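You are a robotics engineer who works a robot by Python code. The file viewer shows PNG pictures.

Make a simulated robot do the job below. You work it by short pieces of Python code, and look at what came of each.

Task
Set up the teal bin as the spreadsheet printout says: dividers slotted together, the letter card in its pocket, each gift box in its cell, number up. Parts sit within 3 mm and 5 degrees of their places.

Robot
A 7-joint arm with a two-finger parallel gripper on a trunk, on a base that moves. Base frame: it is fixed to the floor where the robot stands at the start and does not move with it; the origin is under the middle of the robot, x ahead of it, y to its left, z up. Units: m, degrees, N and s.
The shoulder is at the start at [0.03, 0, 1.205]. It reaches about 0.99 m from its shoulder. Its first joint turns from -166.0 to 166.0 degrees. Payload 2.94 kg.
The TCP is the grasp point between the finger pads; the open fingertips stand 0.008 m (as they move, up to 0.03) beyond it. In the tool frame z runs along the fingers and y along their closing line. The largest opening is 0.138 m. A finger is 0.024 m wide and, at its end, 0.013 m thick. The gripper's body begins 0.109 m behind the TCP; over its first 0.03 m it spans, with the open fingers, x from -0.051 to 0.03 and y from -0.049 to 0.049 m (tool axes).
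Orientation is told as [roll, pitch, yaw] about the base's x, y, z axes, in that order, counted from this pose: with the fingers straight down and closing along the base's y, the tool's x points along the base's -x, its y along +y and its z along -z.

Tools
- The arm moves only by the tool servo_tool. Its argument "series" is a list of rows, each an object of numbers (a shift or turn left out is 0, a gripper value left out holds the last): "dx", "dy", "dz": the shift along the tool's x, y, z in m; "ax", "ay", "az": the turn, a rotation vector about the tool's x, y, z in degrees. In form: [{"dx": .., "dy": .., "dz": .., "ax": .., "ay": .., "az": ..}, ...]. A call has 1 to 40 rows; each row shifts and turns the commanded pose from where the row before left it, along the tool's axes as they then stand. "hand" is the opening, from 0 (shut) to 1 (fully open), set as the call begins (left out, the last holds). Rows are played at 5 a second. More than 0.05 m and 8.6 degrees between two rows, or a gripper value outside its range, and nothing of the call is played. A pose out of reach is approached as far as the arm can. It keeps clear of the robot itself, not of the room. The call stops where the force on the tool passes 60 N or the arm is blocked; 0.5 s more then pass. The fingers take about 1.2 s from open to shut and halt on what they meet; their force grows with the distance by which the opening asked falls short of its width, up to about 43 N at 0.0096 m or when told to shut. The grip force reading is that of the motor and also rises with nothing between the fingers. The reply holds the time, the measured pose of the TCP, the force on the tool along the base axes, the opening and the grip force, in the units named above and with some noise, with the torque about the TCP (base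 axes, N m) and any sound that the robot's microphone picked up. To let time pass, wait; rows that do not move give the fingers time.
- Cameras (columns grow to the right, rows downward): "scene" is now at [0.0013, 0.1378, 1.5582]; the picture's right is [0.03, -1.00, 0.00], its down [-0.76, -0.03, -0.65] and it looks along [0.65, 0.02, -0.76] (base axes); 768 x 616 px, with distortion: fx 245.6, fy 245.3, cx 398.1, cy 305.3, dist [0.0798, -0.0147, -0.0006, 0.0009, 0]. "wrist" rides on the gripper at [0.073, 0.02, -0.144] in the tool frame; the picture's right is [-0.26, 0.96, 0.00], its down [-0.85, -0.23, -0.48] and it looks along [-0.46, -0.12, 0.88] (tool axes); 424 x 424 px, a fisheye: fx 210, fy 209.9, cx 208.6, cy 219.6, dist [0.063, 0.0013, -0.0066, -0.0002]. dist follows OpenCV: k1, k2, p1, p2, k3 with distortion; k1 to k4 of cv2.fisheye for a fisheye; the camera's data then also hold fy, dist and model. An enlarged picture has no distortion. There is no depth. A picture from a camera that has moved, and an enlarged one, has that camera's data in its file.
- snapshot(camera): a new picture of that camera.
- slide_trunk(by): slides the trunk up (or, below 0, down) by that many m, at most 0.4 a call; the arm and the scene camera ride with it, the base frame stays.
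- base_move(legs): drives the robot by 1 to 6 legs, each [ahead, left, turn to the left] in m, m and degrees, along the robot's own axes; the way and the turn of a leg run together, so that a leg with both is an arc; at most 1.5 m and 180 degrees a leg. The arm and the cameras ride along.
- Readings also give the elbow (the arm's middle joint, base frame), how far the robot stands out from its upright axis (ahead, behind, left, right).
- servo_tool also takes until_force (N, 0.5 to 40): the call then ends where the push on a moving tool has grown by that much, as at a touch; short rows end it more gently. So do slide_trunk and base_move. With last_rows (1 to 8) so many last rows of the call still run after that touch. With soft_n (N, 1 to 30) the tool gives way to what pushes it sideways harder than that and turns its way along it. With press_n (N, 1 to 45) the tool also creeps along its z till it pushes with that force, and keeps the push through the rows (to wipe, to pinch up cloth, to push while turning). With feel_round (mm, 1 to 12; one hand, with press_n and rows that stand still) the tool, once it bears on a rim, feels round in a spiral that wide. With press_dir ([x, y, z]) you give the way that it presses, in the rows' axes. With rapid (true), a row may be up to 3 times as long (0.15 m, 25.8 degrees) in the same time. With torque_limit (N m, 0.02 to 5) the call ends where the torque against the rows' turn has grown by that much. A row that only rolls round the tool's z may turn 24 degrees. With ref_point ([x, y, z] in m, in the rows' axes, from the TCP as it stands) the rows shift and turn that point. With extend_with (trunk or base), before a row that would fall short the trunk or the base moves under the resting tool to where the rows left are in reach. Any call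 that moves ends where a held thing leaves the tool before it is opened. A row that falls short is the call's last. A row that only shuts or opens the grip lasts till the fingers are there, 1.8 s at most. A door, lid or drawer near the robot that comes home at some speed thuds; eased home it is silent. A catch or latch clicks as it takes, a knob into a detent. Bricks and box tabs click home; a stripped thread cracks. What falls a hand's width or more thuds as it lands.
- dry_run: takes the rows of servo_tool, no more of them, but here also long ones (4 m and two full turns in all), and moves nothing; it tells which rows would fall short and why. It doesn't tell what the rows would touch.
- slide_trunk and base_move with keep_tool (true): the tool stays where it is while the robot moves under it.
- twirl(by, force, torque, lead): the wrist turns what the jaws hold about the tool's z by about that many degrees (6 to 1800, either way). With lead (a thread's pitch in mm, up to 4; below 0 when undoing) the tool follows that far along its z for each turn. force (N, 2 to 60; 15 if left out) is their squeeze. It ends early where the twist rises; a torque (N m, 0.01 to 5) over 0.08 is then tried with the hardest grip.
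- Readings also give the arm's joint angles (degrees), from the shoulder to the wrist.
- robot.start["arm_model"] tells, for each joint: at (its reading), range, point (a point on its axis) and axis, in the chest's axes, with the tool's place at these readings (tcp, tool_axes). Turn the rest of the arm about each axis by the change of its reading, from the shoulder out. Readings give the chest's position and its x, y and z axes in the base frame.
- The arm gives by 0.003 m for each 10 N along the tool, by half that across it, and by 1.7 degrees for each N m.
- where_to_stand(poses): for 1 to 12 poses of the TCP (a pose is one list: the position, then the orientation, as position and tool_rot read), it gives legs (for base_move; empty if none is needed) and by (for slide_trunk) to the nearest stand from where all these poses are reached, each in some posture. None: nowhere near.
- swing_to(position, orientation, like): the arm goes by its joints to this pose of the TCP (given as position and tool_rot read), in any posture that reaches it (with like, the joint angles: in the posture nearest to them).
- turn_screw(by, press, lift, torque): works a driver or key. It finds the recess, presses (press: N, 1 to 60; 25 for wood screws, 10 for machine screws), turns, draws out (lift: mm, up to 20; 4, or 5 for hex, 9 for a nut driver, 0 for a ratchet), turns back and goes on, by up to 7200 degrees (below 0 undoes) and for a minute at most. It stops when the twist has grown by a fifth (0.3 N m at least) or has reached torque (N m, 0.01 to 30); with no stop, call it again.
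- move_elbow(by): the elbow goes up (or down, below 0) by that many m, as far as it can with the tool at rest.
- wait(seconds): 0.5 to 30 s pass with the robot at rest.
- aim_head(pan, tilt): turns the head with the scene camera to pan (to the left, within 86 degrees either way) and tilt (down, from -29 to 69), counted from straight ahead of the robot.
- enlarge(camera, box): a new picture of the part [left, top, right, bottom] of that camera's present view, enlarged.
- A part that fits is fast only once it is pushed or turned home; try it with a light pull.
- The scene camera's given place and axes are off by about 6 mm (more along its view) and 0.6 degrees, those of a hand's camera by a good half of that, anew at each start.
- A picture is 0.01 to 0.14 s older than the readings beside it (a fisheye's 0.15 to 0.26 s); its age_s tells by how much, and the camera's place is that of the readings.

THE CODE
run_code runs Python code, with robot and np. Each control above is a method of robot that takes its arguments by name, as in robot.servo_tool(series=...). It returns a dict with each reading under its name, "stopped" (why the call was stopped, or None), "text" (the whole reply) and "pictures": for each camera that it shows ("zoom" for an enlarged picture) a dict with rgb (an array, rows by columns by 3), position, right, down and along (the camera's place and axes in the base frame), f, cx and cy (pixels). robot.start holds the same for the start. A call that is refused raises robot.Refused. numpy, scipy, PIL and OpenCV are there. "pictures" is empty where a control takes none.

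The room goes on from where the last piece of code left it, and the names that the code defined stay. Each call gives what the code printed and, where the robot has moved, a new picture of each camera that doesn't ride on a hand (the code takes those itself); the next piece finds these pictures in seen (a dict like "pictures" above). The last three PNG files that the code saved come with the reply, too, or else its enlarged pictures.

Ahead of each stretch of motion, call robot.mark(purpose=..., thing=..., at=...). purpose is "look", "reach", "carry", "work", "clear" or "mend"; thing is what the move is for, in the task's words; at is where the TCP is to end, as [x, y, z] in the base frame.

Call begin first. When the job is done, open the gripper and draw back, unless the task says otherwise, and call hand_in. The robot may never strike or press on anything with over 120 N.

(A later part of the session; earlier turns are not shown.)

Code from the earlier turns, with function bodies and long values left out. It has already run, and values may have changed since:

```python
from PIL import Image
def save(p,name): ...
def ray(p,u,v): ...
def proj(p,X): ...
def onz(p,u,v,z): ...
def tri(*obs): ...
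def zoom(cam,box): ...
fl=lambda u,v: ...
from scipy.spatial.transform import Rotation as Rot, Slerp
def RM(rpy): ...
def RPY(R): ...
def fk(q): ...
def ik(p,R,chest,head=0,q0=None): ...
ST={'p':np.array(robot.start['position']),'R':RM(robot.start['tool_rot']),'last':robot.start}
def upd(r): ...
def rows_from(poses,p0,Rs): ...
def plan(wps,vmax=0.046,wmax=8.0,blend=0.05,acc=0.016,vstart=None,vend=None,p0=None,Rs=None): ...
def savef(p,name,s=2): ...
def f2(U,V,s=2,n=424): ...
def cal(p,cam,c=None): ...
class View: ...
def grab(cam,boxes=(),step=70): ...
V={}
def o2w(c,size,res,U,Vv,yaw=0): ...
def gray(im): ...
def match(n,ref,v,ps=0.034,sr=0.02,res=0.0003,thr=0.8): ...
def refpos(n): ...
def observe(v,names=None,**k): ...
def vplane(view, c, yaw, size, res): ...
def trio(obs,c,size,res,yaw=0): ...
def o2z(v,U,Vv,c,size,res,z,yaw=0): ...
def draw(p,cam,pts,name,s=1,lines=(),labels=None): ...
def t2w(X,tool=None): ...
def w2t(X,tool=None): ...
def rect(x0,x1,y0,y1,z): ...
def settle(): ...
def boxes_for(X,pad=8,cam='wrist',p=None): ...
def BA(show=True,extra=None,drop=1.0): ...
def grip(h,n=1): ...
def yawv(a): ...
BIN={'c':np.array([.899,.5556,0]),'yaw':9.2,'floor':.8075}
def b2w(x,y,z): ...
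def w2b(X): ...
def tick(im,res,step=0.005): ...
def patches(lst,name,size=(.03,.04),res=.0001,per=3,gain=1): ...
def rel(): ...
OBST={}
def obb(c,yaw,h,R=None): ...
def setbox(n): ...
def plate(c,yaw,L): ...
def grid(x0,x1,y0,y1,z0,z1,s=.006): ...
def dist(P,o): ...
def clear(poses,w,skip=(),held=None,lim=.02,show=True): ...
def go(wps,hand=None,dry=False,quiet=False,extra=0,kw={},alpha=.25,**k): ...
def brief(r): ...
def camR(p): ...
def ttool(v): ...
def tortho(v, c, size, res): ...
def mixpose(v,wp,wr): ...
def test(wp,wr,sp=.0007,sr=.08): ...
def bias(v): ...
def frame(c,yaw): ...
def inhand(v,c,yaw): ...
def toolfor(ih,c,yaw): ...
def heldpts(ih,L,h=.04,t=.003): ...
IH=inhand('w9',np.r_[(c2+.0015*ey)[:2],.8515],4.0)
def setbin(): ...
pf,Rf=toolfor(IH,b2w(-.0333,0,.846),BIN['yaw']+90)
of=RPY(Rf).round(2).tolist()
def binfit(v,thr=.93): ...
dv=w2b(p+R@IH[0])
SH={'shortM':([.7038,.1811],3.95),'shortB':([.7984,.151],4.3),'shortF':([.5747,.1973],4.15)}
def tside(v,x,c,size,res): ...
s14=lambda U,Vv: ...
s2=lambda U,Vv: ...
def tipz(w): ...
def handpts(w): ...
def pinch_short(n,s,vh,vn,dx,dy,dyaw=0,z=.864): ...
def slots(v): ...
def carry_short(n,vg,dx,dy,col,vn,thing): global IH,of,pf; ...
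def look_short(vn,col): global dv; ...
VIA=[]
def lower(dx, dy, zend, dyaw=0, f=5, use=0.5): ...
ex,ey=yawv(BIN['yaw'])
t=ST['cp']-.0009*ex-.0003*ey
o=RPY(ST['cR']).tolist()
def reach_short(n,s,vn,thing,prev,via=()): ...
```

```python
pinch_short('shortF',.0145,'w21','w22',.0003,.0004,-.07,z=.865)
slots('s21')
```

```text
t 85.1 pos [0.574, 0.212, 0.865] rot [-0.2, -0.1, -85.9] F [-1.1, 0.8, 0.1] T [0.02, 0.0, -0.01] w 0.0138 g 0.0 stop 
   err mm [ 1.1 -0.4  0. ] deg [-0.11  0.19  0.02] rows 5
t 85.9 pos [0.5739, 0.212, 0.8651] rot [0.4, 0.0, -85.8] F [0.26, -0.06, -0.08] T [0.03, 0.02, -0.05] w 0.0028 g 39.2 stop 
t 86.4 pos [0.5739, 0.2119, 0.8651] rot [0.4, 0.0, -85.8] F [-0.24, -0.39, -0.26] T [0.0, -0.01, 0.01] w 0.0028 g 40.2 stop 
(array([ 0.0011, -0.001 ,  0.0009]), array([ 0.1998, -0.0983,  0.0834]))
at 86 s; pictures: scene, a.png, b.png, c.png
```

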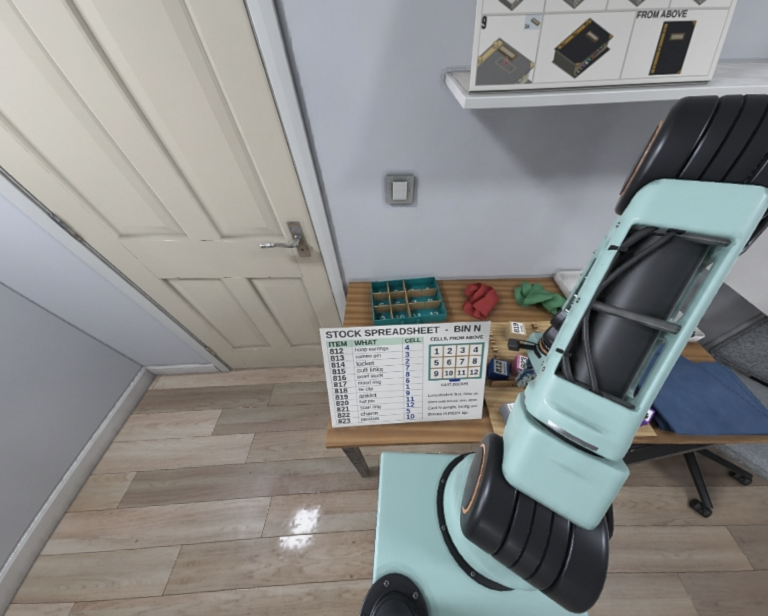

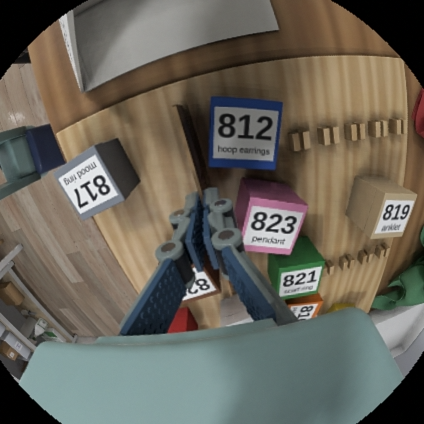

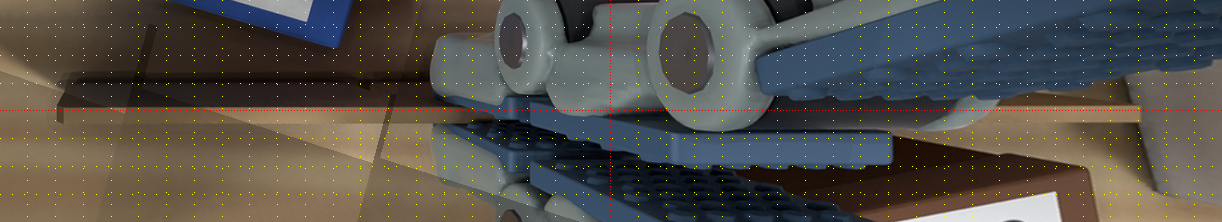

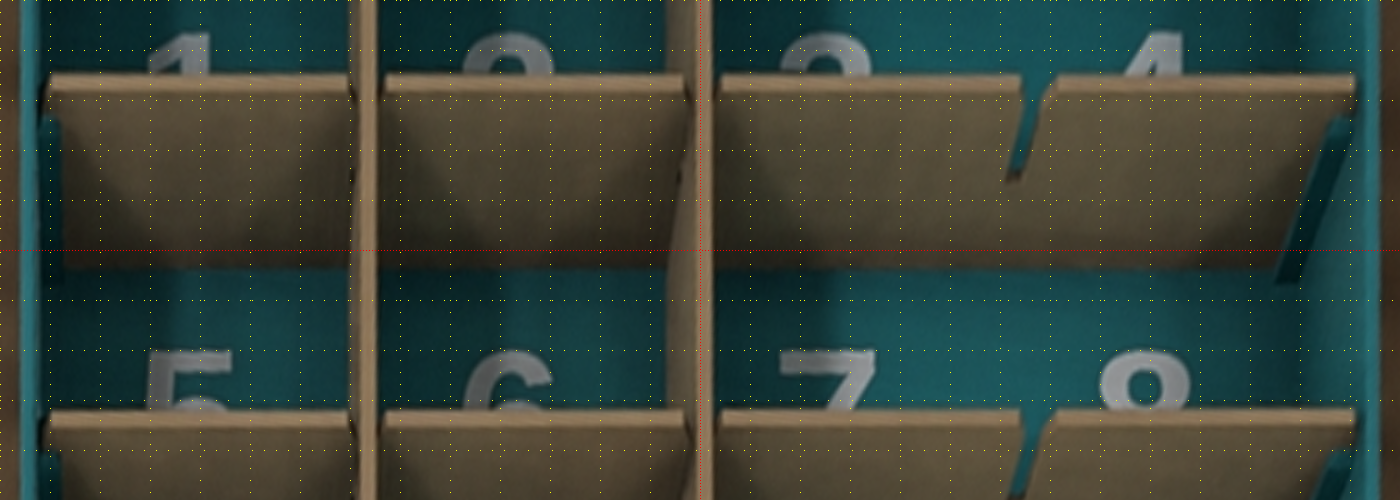

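```python
def carry_short(n,vg,dx,dy,col,vn,thing,zt=.8525,x0=0):
    global IH,pf,of
    c,a_=SH[n];ex,ey=yawv(a_);IH=inhand(vg,np.r_[c,zt]+dx*ex+dy*ey,a_+90);print('in hand',IH[0]);OBST.pop(n,None)
    pf,Rf=toolfor(IH,b2w(x0,col,.846),BIN['yaw']+180);of=RPY(Rf).round(2).tolist();print(pf,of)
    p=ST['cp'];o=RPY(ST['cR']).tolist();wps=[(p+[0,0,.1],o,.03)]+VIA+[(pf+[0,0,.09],of),(pf+[0,0,.05],of,.02)]
    ps=go(wps,dry=True,blend=.04);cl=clear(ps[1:],.003,held=heldpts(IH,.1945),lim=.035)
    assert min([d for k,(d,i) in cl.items() if i>2]+[9])>7 and cl.get(('body','sheet'),(99,))[0]>20
    robot.mark(purpose='carry',thing=thing,at=pf.tolist())
    go(wps,blend=.04);brief(settle());print(ST['last']['joint angles']);look_short(vn,col)
VIA=[([.765,.235,.962],-50)]
carry_short('shortF','w22',-.0007,.00155,-.0677,'23','short divider across the right slots of the long dividers',zt=.8515,x0=-.0005)
```

```text
in hand [-0.0137  0.0003  0.0127]
[0.8994 0.4859 0.8587] [0.29, -0.19, 9.1]
18 rows every row is in reach
clear mm [(('held', '822'), (np.float64(6.7), 0)), (('held', 'binN'), (np.float64(9.5), 16)), (('held', 'binF'), (np.float64(9.7), 16)), (('held', 'longN'), (np.float64(10.0), 16)), (('held', 'longF'), (np.float64(10.0), 16)), (('held', '812'), (np.float64(11.0), 0)), (('held', '823'), (np.float64(16.3), 0)), (('fing', '823'), (np.float64(16.6), 0)), (('fing', '812'), (np.float64(24.9), 0)), (('body', 'sheet'), (np.float64(27.9), 0)), (('fing', '822'), (np.float64(32.8), 0)), (('fing', 'longN'), (np.float64(34.5), 16))] of 17
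t 90.5 pos [0.8985, 0.4864, 0.9098] rot [0.3, -0.4, 9.3] F [0.7, 0.4, -0.9] T [0.0, -0.02, 0.03] w 0.0028 g 39.8 stop 
   err mm [-0.9  0.5  1.1] deg [ 0.04 -0.21  0.2 ] rows 18
t 91.0 pos [0.8986, 0.4864, 0.91] rot [0.5, -0.5, 9.0] F [-0.13, -0.32, -0.36] T [-0.03, 0.0, 0.01] w 0.0028 g 39.9 stop 
[-3.3, 59.3, 2.0, 66.8, -1.7, 53.6, -3.6]
(array([-0.0021, -0.0008,  0.001 ]), array([ 0.1662, -0.0033, -0.19  ]))
div [ 0.0011 -0.0666  0.8964] [-0.05  0.28  0.09]
at 91 s; pictures: scene, a.png, c.png, b.png
```

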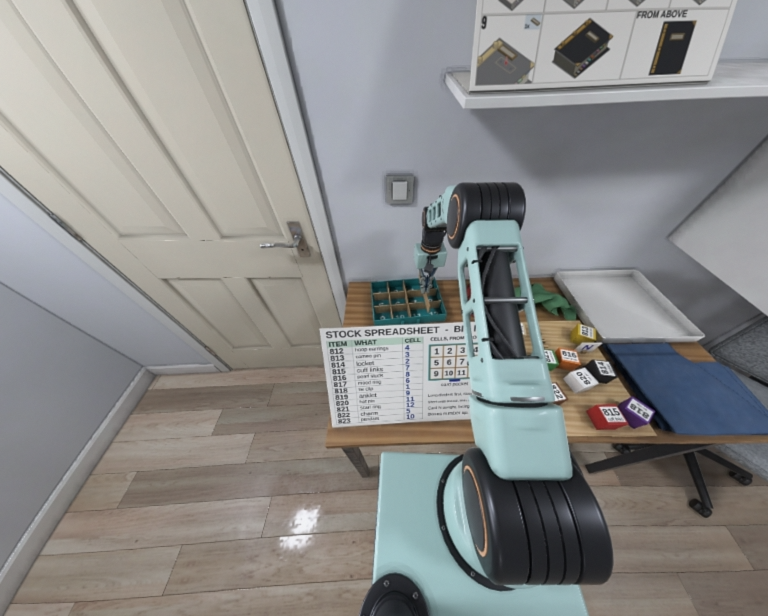

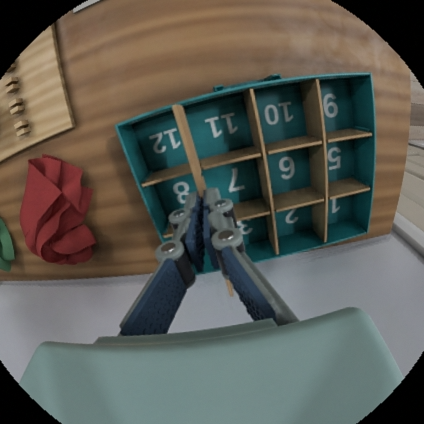

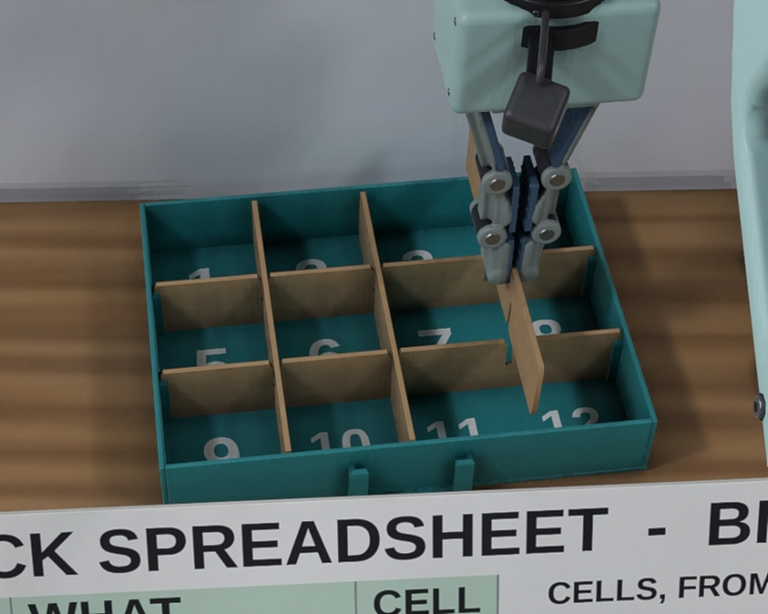

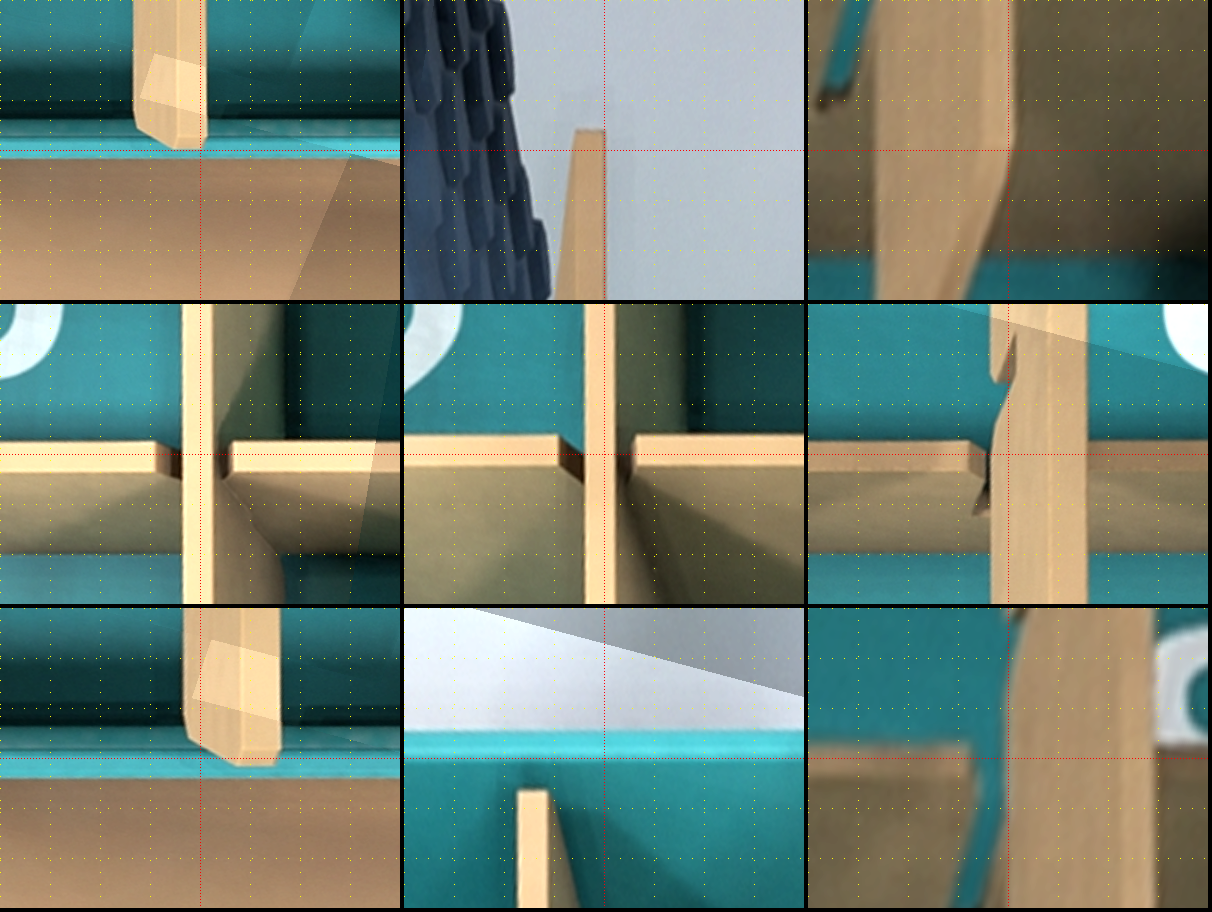

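```python
print(rel(),w2b(ST['cp']))
lower(-.0016,-.001,pf[2]-.005,dyaw=-.1,f=6,use=.6);brief(settle());look_short('24',-.0677)
```

```text
(array([-14.9, -67.5, 910. ]), array([ 0.5, -0.5,  9. ])) [-0.0144 -0.0679  0.9089]
t 94.1 pos [0.8961, 0.485, 0.8593] rot [0.4, -0.3, 9.2] F [0.2, 0.4, 0.6] T [0.01, 0.05, -0.03] w 0.0028 g 39.5 stop stopped in row 12: the force on the tool changed by as much as was ask
   err mm [-1.3 -0.   0. ] deg [ 0.12 -0.04  0.15] rows 12
(array([-17.6, -68.5, 859.3]), array([ 0.4, -0.3,  9.2])) expected z 0.8587
t 94.6 pos [0.8961, 0.485, 0.8593] rot [0.4, -0.3, 9.2] F [0.62, 0.03, 0.51] T [0.0, 0.04, -0.01] w 0.0028 g 39.7 stop 
(array([-0.0029, -0.0001,  0.0009]), array([ 0.0706,  0.0947, -0.0613]))
div [-0.001  -0.0684  0.8458] [-0.03  0.19  0.16]
at 95 s; pictures: scene, a.png, c.png, b.png
```

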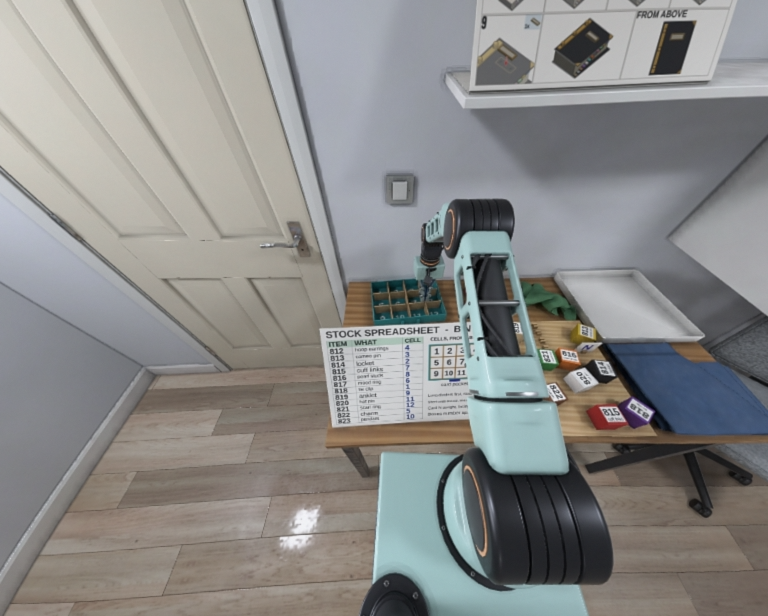

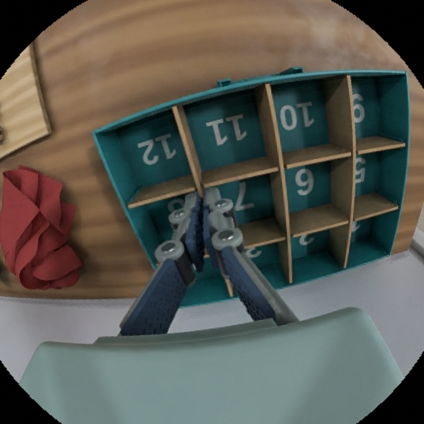

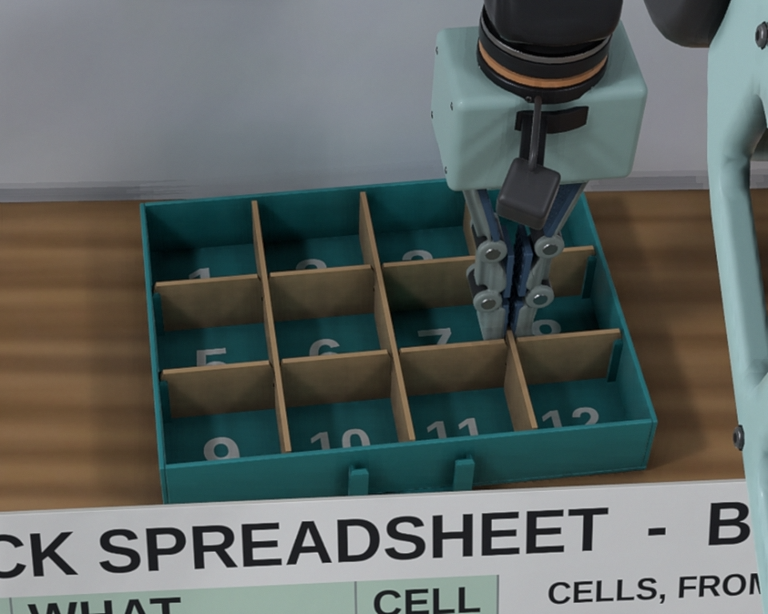

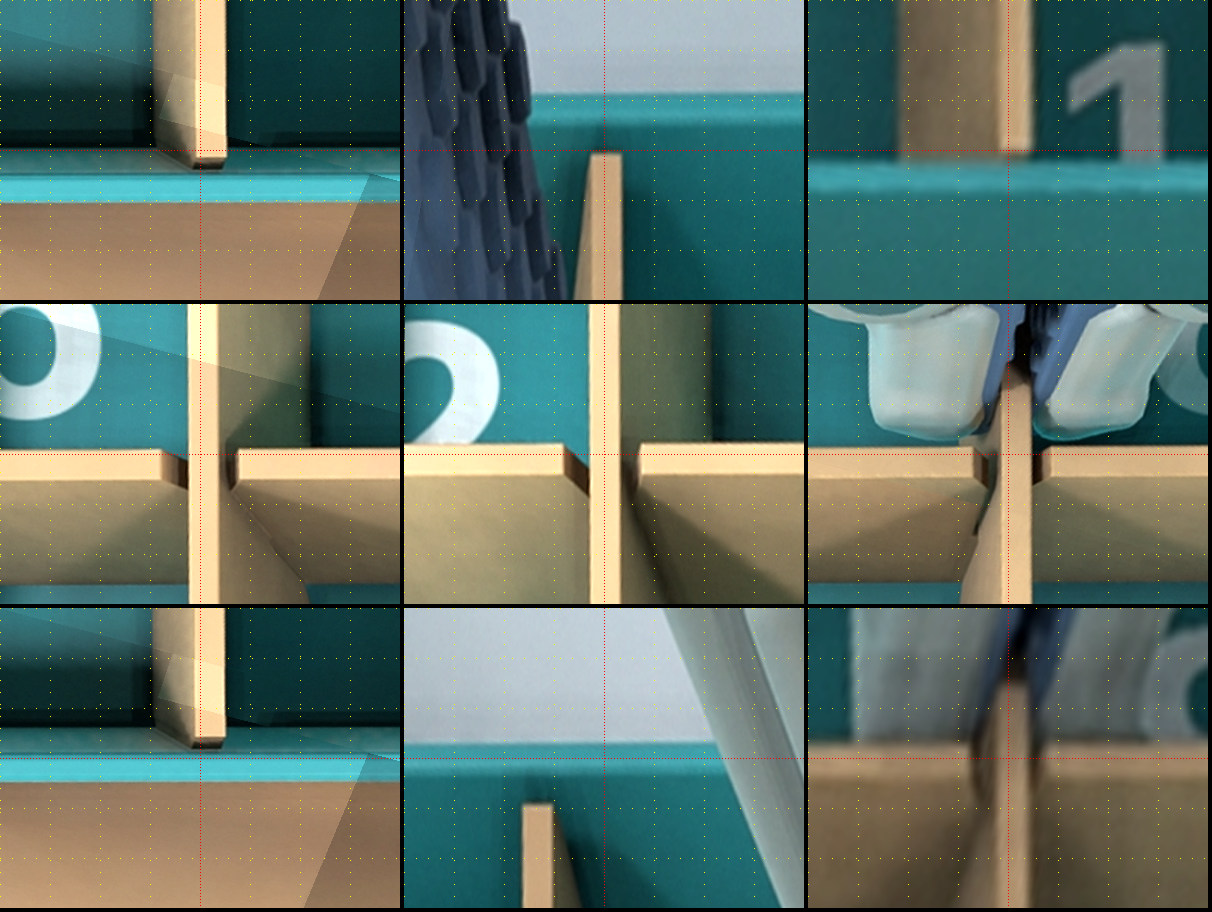

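```python
a=([.70,-.032,.858],(.09,.10),.0002,4.3)
TL=trio([('w3',133,171),('s0',124,595-450)],*a);TR=trio([('w3',444,172),('s0',428,596-450)],*a);BLc=trio([('w3',31,269),('s0',54,857-450)],*a);BRc=trio([('w3',314,266),('s0',336,857-450)],*a)
print(TL,TR,BLc,BRc,np.linalg.norm(TL[0]-TR[0]),np.linalg.norm(BLc[0]-BRc[0]))
print('holder top',trio([('w3',157,257),('s0',172,805-450)],*a))
for v in('w24',): V[v].tiles.append(zoom('wrist',[205,50,315,110]))
aa=(b2w(-.106,0,.835),(.03,.09),.00008,BIN['yaw'])
Image.fromarray(np.vstack([tick(np.clip(V[v].ortho(*aa)*1.5,0,255).astype('u1'),.00008) for v in('w14','w18','w24','s21')])).save('a.png')
```

```text
(array([ 0.705 , -0.0042,  0.8671]), [0.2, 0.2]) (array([ 0.7088, -0.0641,  0.8679]), [0.5, 0.5]) (array([ 0.7052, -0.005 ,  0.8102]), [0.3, 0.3]) (array([ 0.7092, -0.0659,  0.8121]), [1.8, 1.8]) 0.06002574447684927 0.06106078938238516
holder top (array([ 0.704 , -0.0263,  0.8256]), [0.8, 0.8])
at 95 s; pictures: a.png
```

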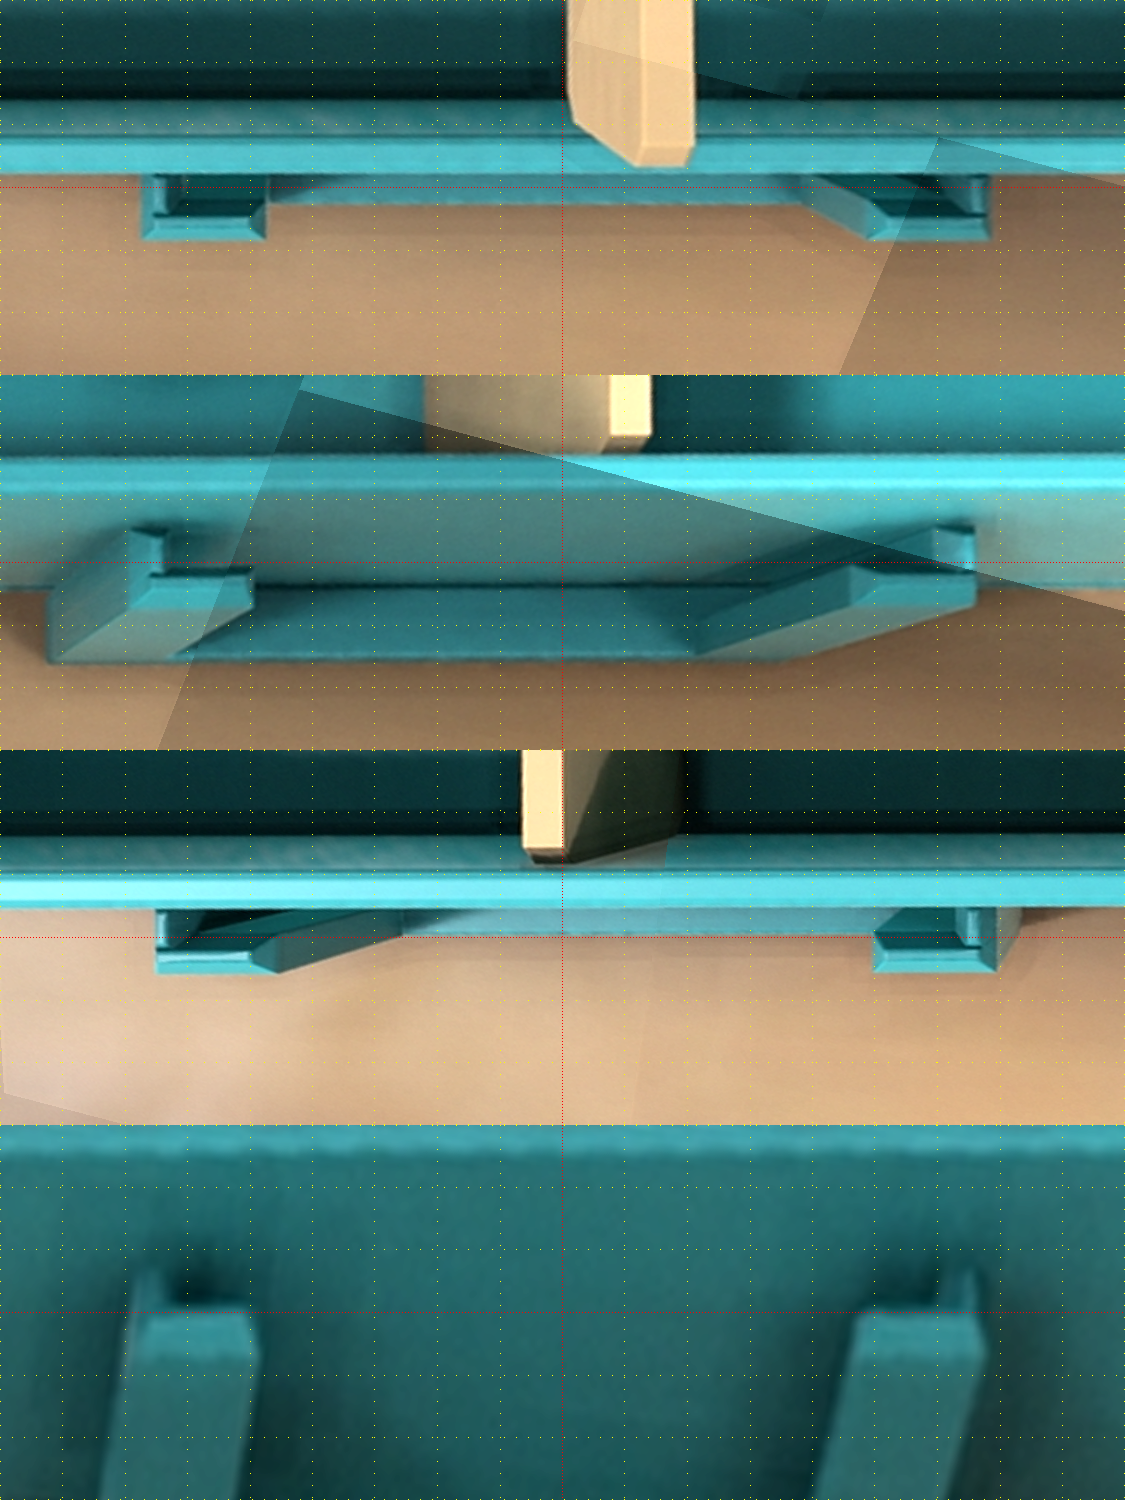

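```python
OBST['s_right']=obb(b2w(0,-.068,.826),BIN['yaw'],[.0972,.0015,.02])
CARD=dict(c=np.array([.7069,-.0342,.8675]),yaw=3.7);OBST['card']=obb([.7069,-.0342,.8395],3.7,[.001,.03,.028])
ex,ey=yawv(CARD['yaw']);g=CARD['c']+.008*ey+[0,0,.0285-.011];p=ST['cp'];o=RPY(ST['cR']).tolist()
clear([(g,RM([0,0,93.7]))],.014)
wps=[(p+[0,0,.075],o,.03),(g+[0,0,.06],93.7),(g+[0,0,.028],93.7,.02)]
ps=go(wps,dry=True,blend=.05);cl=clear(ps,.014,lim=.03)
assert min(d for k,(d,i) in cl.items())>3.5
robot.mark(purpose='clear',thing='short divider seated in the right slots',at=(p+[0,0,.075]).tolist())
grip(0.1)
robot.mark(purpose='reach',thing='letter card N',at=g.tolist())
go(wps,blend=.05);brief(settle());print(ST['last']['joint angles'])
V['w25']=grab('wrist',[[150,130,260,280]],step=80);save(V['w25'].tiles[0],'a.png')
V['s25']=grab('scene',[[362,265,452,330]],step=90);save(V['s25'].tiles[1],'c.png');print(bias('w25'))
Image.fromarray(tick(V['w25'].ortho(CARD['c'],(.07,.10),.0001,yaw=3.7),.0001,.005)).save('b.png')
```

```text
clear mm [(('fing', '813'), (np.float64(5.3), 0)), (('fing', 'card'), (np.float64(6.0), 0))] of 1
17 rows every row is in reach
clear mm [(('fing', 'longN'), (np.float64(3.3), 0)), (('fing', 's_right'), (np.float64(5.0), 0)), (('fing', 'card'), (np.float64(18.0), 16)), (('fing', '813'), (np.float64(24.4), 16))] of 17
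Traceback (most recent call last):
  File "code60", line 8, in <module>
    assert min(d for k,(d,i) in cl.items())>3.5
           ^^^^^^^^^^^^^^^^^^^^^^^^^^^^^^^^^^^^
AssertionError
at 95 s; pictures: scene
```

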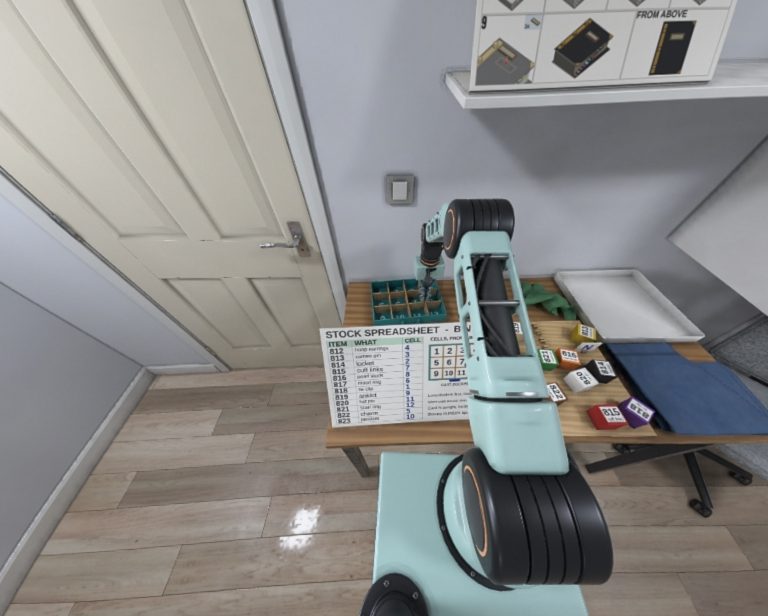

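```python
robot.mark(purpose='clear',thing='short divider seated in the right slots',at=(p+[0,0,.075]).tolist())
grip(0.1)
robot.mark(purpose='reach',thing='letter card N',at=g.tolist())
go(wps,blend=.05);brief(settle());print(ST['last']['joint angles'])
V['w25']=grab('wrist',[[150,130,260,280]],step=80);save(V['w25'].tiles[0],'a.png')
V['s25']=grab('scene',[[362,265,452,330]],step=90);save(V['s25'].tiles[1],'c.png');print(bias('w25'))
Image.fromarray(tick(V['w25'].ortho(CARD['c'],(.07,.10),.0001,yaw=3.7),.0001,.005)).save('b.png')
```

```text
t 95.1 pos [0.896, 0.4849, 0.8592] rot [0.4, -0.3, 9.2] F [0.13, -0.46, 0.17] T [-0.01, 0.02, 0.01] w 0.014 g 0.0 stop 
t 99.0 pos [0.7053, -0.0243, 0.9127] rot [0.3, -0.2, 93.7] F [-0.8, 0.1, 0.6] T [0.03, 0.02, 0.01] w 0.014 g 0.1 stop 
   err mm [-1.1  1.9 -0.3] deg [0.18 0.31 0.  ] rows 17
t 99.5 pos [0.7052, -0.0243, 0.9119] rot [0.2, -0.1, 93.6] F [0.48, -0.3, -0.35] T [-0.02, -0.01, -0.03] w 0.014 g 0.1 stop 
[57.3, 61.2, 20.5, 65.6, -21.6, 57.0, -128.4]
(array([ 0.001 , -0.0013,  0.0008]), array([-0.152 , -0.0751, -0.1173]))
at 99 s; pictures: scene, a.png, c.png, b.png
```

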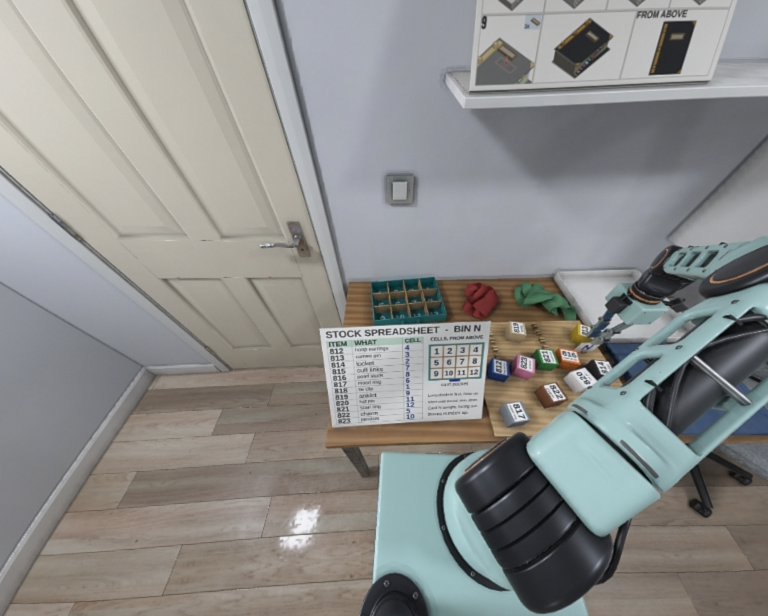

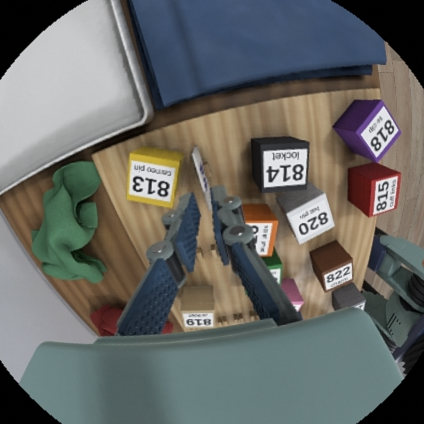

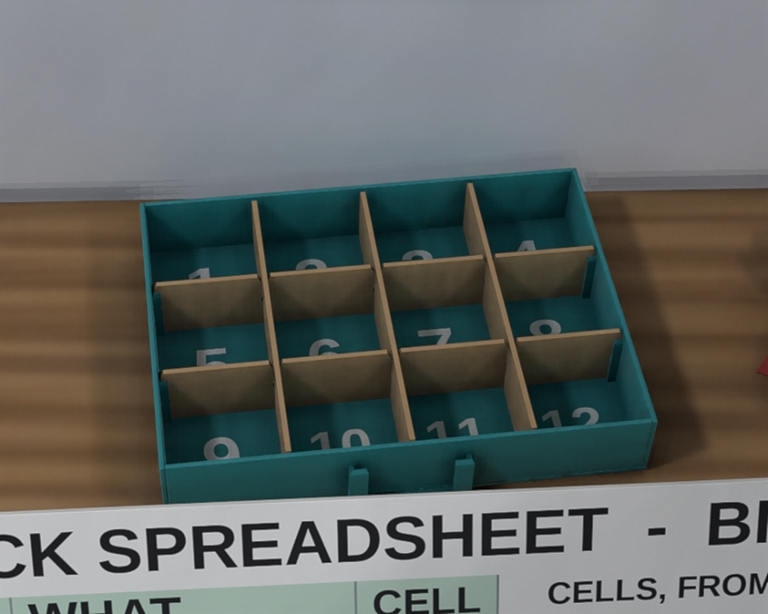

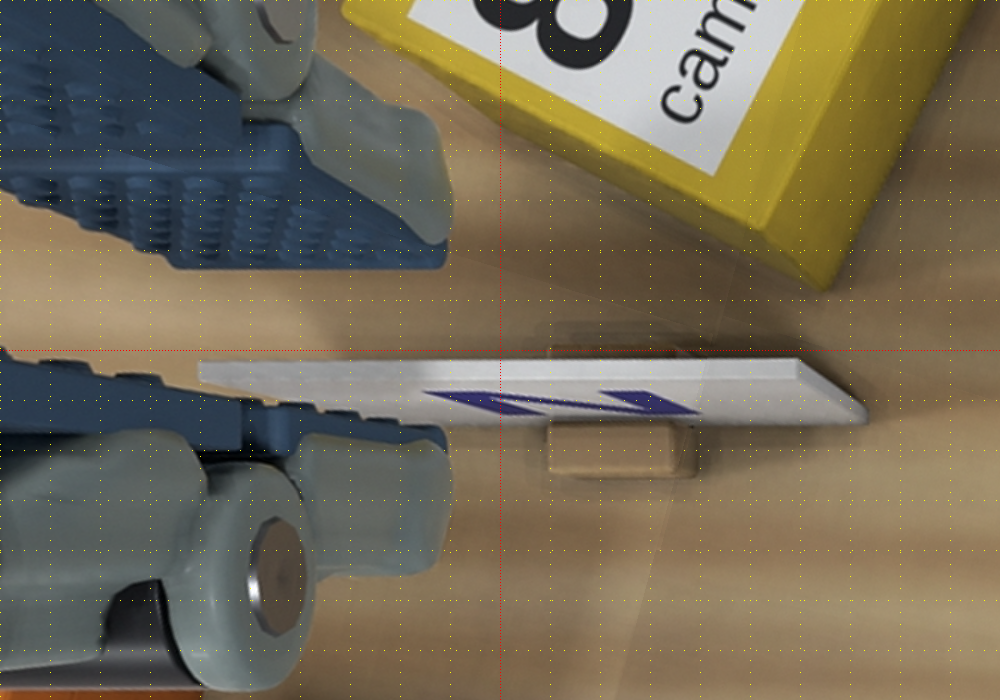

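```python
CARD['yaw']=3.85;ex,ey=yawv(CARD['yaw']);CARD['c']=CARD['c']-.0013*ex+.0002*ey
g=CARD['c']+.008*ey+[0,0,.0285-.0112]+bias('w25')[0]*[1,1,0]
go([(g+[0,0,.017],93.85,.01),(g,93.85,.008)],blend=.006,extra=1)
grip(0);brief(settle())
V['w26']=grab('wrist',[[150,130,260,280]],step=80);save(V['w26'].tiles[0],'a.png');print(bias('w26'))
Image.fromarray(tick(V['w26'].ortho(CARD['c'],(.05,.10),.0001,yaw=CARD['yaw']),.0001,.005)).save('b.png')
```

```text
t 100.7 pos [0.7058, -0.027, 0.8841] rot [0.2, -0.1, 93.6] F [-0.4, 0.2, 0.3] T [0.01, 0.01, -0.02] w 0.014 g 0.0 stop 
   err mm [-0.2  0.4 -0.7] deg [ 0.09  0.21 -0.25] rows 5
t 101.4 pos [0.7058, -0.0271, 0.8842] rot [-0.2, -0.1, 93.6] F [-0.05, -0.13, -0.09] T [-0.01, 0.01, 0.03] w 0.0017 g 39.0 stop 
t 101.9 pos [0.7059, -0.027, 0.8841] rot [-0.2, -0.1, 93.6] F [-0.36, -0.06, -0.02] T [0.01, -0.02, 0.02] w 0.0017 g 38.9 stop 
(array([ 0.0002, -0.002 ,  0.0012]), array([-0.0547,  0.0951, -0.0154]))
at 102 s; pictures: scene, a.png, b.png
```

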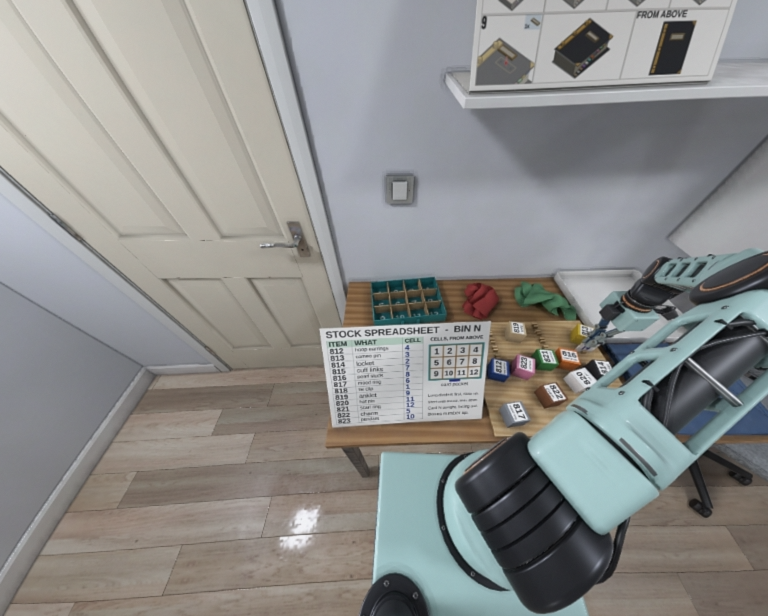

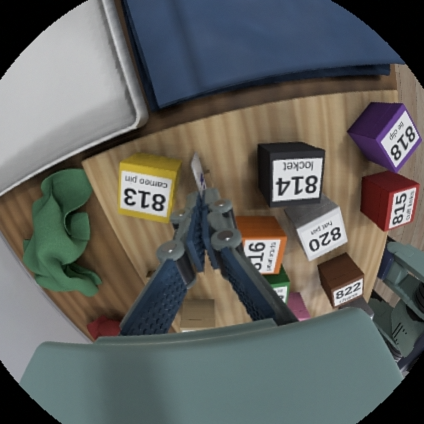

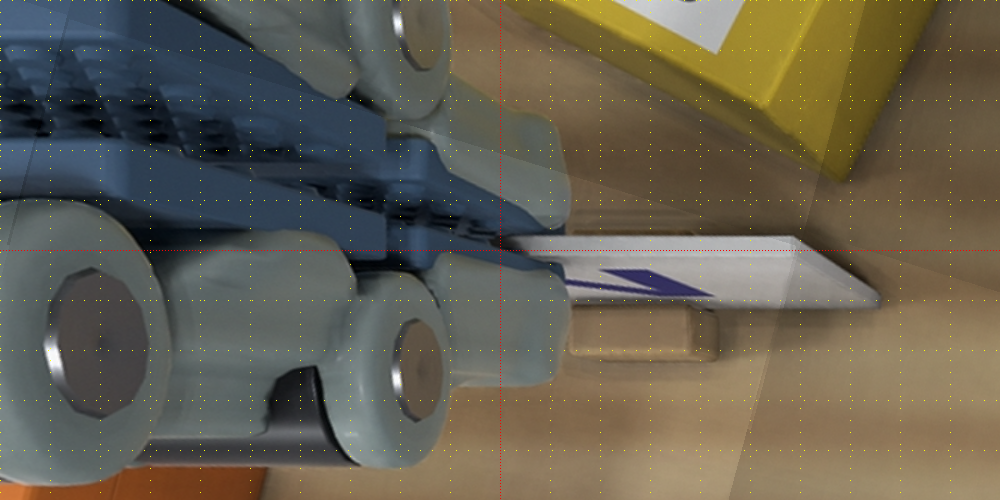

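```python
IH=inhand('w26',CARD['c']+.00035*ex+.00045*ey-[0,0,.0005],CARD['yaw']+90);print(IH[0]);OBST.pop('card')
OBST['pocket']=obb(b2w(-.105,0,.819),BIN['yaw'],[.003,.034,.016])
pf,Rf=toolfor(IH,b2w(-.1042,0,.862),BIN['yaw']+90);of=RPY(Rf).round(2).tolist();print(pf,of)
p=ST['cp'];o=RPY(ST['cR']).tolist();wps=[(p+[0,0,.095],o,.03),(pf+[0,0,.088],of),(pf+[0,0,.047],of,.02)]
ps=go(wps,dry=True,blend=.035);cl=clear(ps[1:],.002,held=heldpts(IH,.06,.056,.002),lim=.03)
assert min([d for k,(d,i) in cl.items() if i>2]+[9])>5
robot.mark(purpose='carry',thing='letter card N to the card pocket',at=pf.tolist())
go(wps,blend=.035);brief(settle());print(ST['last']['joint angles'])
def look_card(vn):
    global dv
    w='w'+vn;s='s'+vn;y=BIN['yaw']
    V[w]=grab('wrist',[[150,110,260,270]],step=70);save(V[w].tiles[0],'a.png')
    V[s]=grab('scene',[[362,265,452,330]],step=90);save(V[s].tiles[1],'c.png');print(bias(w))
    p,R=ttool(w);dv=w2b(p+R@IH[0]);print('card',dv,(Rot.from_matrix(R@IH[1]).as_euler('xyz',degrees=True)-[0,0,y+90]).round(2))
    ims=[tick(np.clip(V[v].ortho(b2w(-.1042,0,z),(.02,.09),.00008,y)*1.3,0,255).astype('u1'),.00008) for v,z in((w,dv[2]),(w,dv[2]-.056),(w,.8465),(w,.835),(s,dv[2]-.056))]
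    Image.fromarray(np.vstack(ims)).save('b.png')
look_card('27')
```

```text
[0.0086 0.0004 0.0159]
[0.7988 0.5475 0.8779] [-0.3, -0.15, 98.83]
19 rows every row is in reach
clear mm [(('held', 'binN'), (np.float64(6.7), 17)), (('held', 's_mid'), (np.float64(9.2), 17)), (('held', '813'), (np.float64(15.6), 0)), (('held', 'pocket'), (np.float64(18.0), 17))] of 18
t 106.2 pos [0.8008, 0.5467, 0.9228] rot [-0.5, -0.3, 98.9] F [0.4, 0.7, 0.9] T [-0.02, 0.0, -0.01] w 0.0017 g 38.5 stop 
   err mm [ 2.  -0.8 -2.1] deg [ 0.18 -0.17  0.07] rows 19
t 106.7 pos [0.8008, 0.5467, 0.9228] rot [-0.6, -0.4, 98.8] F [0.22, 0.49, -0.15] T [0.02, -0.01, 0.0] w 0.0017 g 38.6 stop 
[3.9, 47.7, 22.1, 92.6, -23.3, 43.7, -70.2]
(array([ 0.001 , -0.0006,  0.0008]), array([-0.0585, -0.0043, -0.0345]))
card [-0.1031 -0.0003  0.9061] [-0.31 -0.31  0.01]
at 107 s; pictures: scene, a.png, c.png, b.png
```

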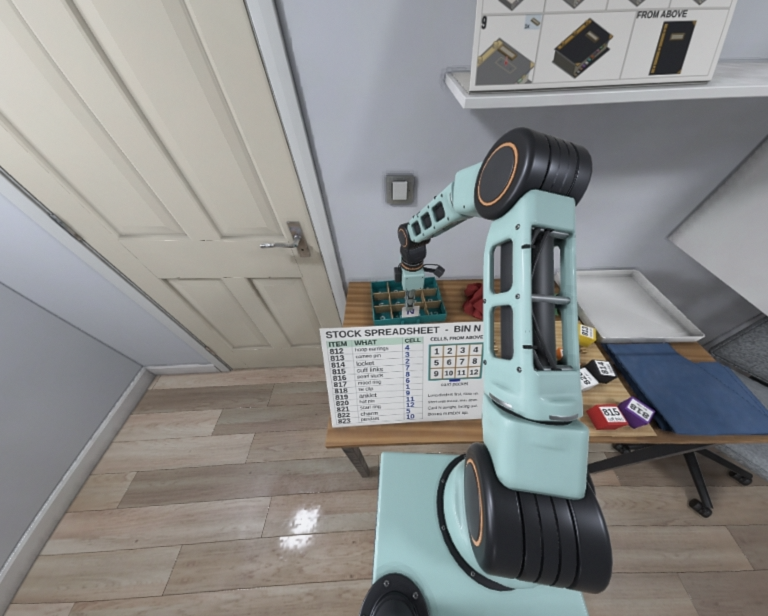

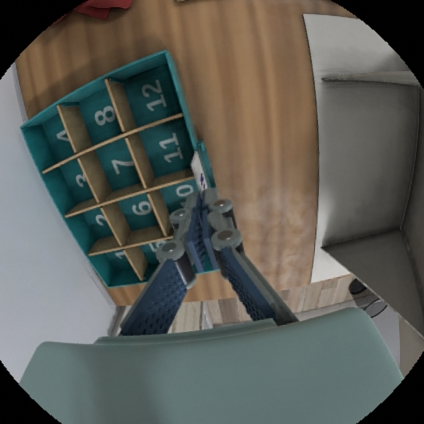

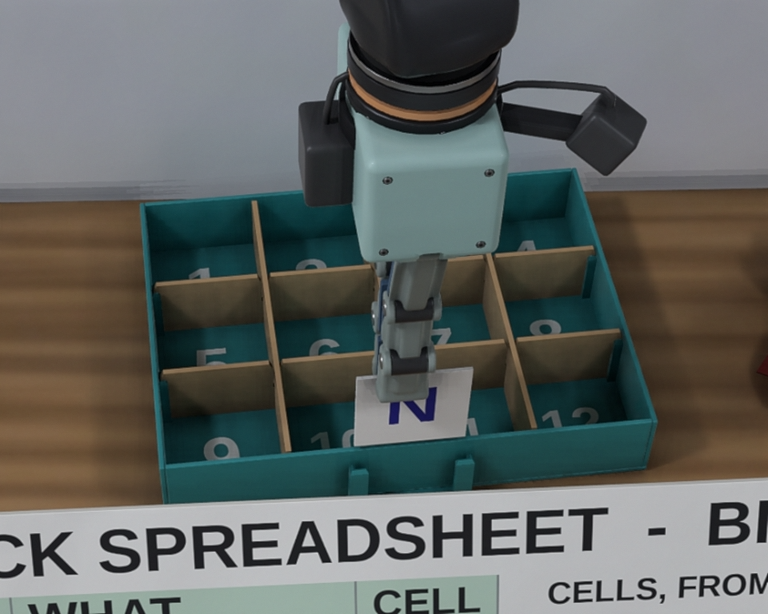

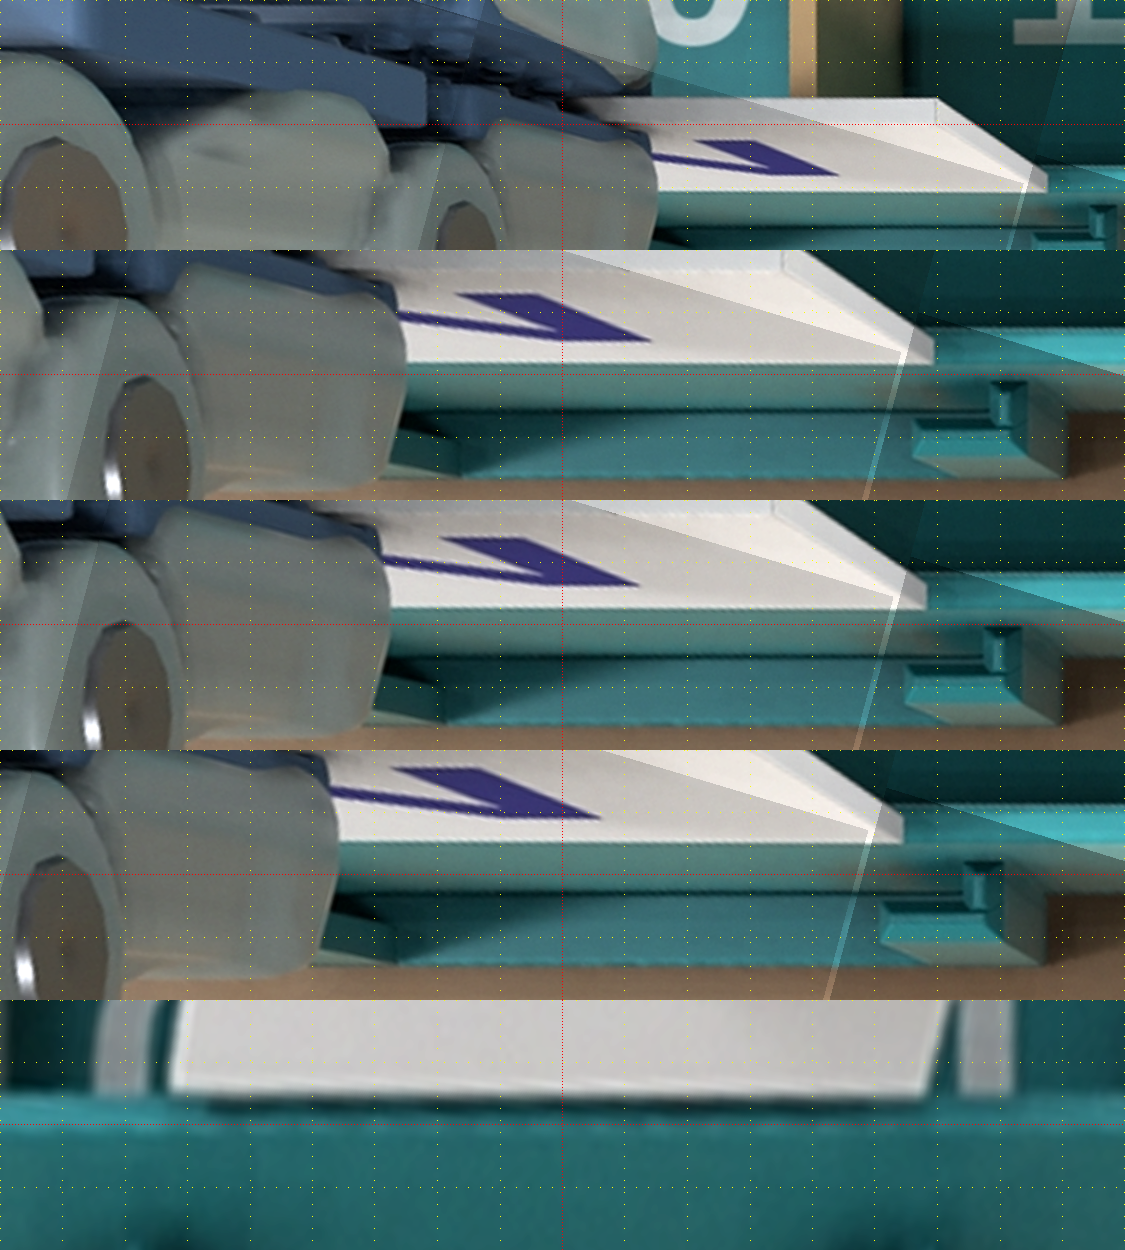

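```python
ex,ey=yawv(BIN['yaw']);e=(ST['p']-ST['cp'])*[1,1,0];print(e)
t=ST['cp']+.5*e-.0028*ex-.001*ey+[0,0,-.001];o=RPY(ST['cR']).tolist()
go([(t,o,.002)],extra=2);brief(settle());look_card('28')
```

```text
[ 0.0015 -0.0006 -0.    ]
t 107.5 pos [0.7991, 0.5462, 0.9219] rot [-0.5, 0.1, 98.8] F [0.44, -0.01, 0.08] T [-0.02, 0.02, 0.01] w 0.0017 g 39.2 stop 
   err mm [ 1.7  0.6 -1.5] deg [-0.26 -0.19 -0.05] rows 4
t 108.0 pos [0.7992, 0.546, 0.9218] rot [-0.5, 0.1, 98.8] F [-0.24, 0.08, 0.17] T [-0.01, 0.01, 0.0] w 0.0017 g 38.9 stop 
(array([ 0.0006, -0.0005,  0.0002]), array([ 0.0134, -0.0463,  0.0073]))
card [-0.1045 -0.001   0.9058] [-0.15  0.26 -0.04]
at 108 s; pictures: scene, a.png, c.png, b.png
```

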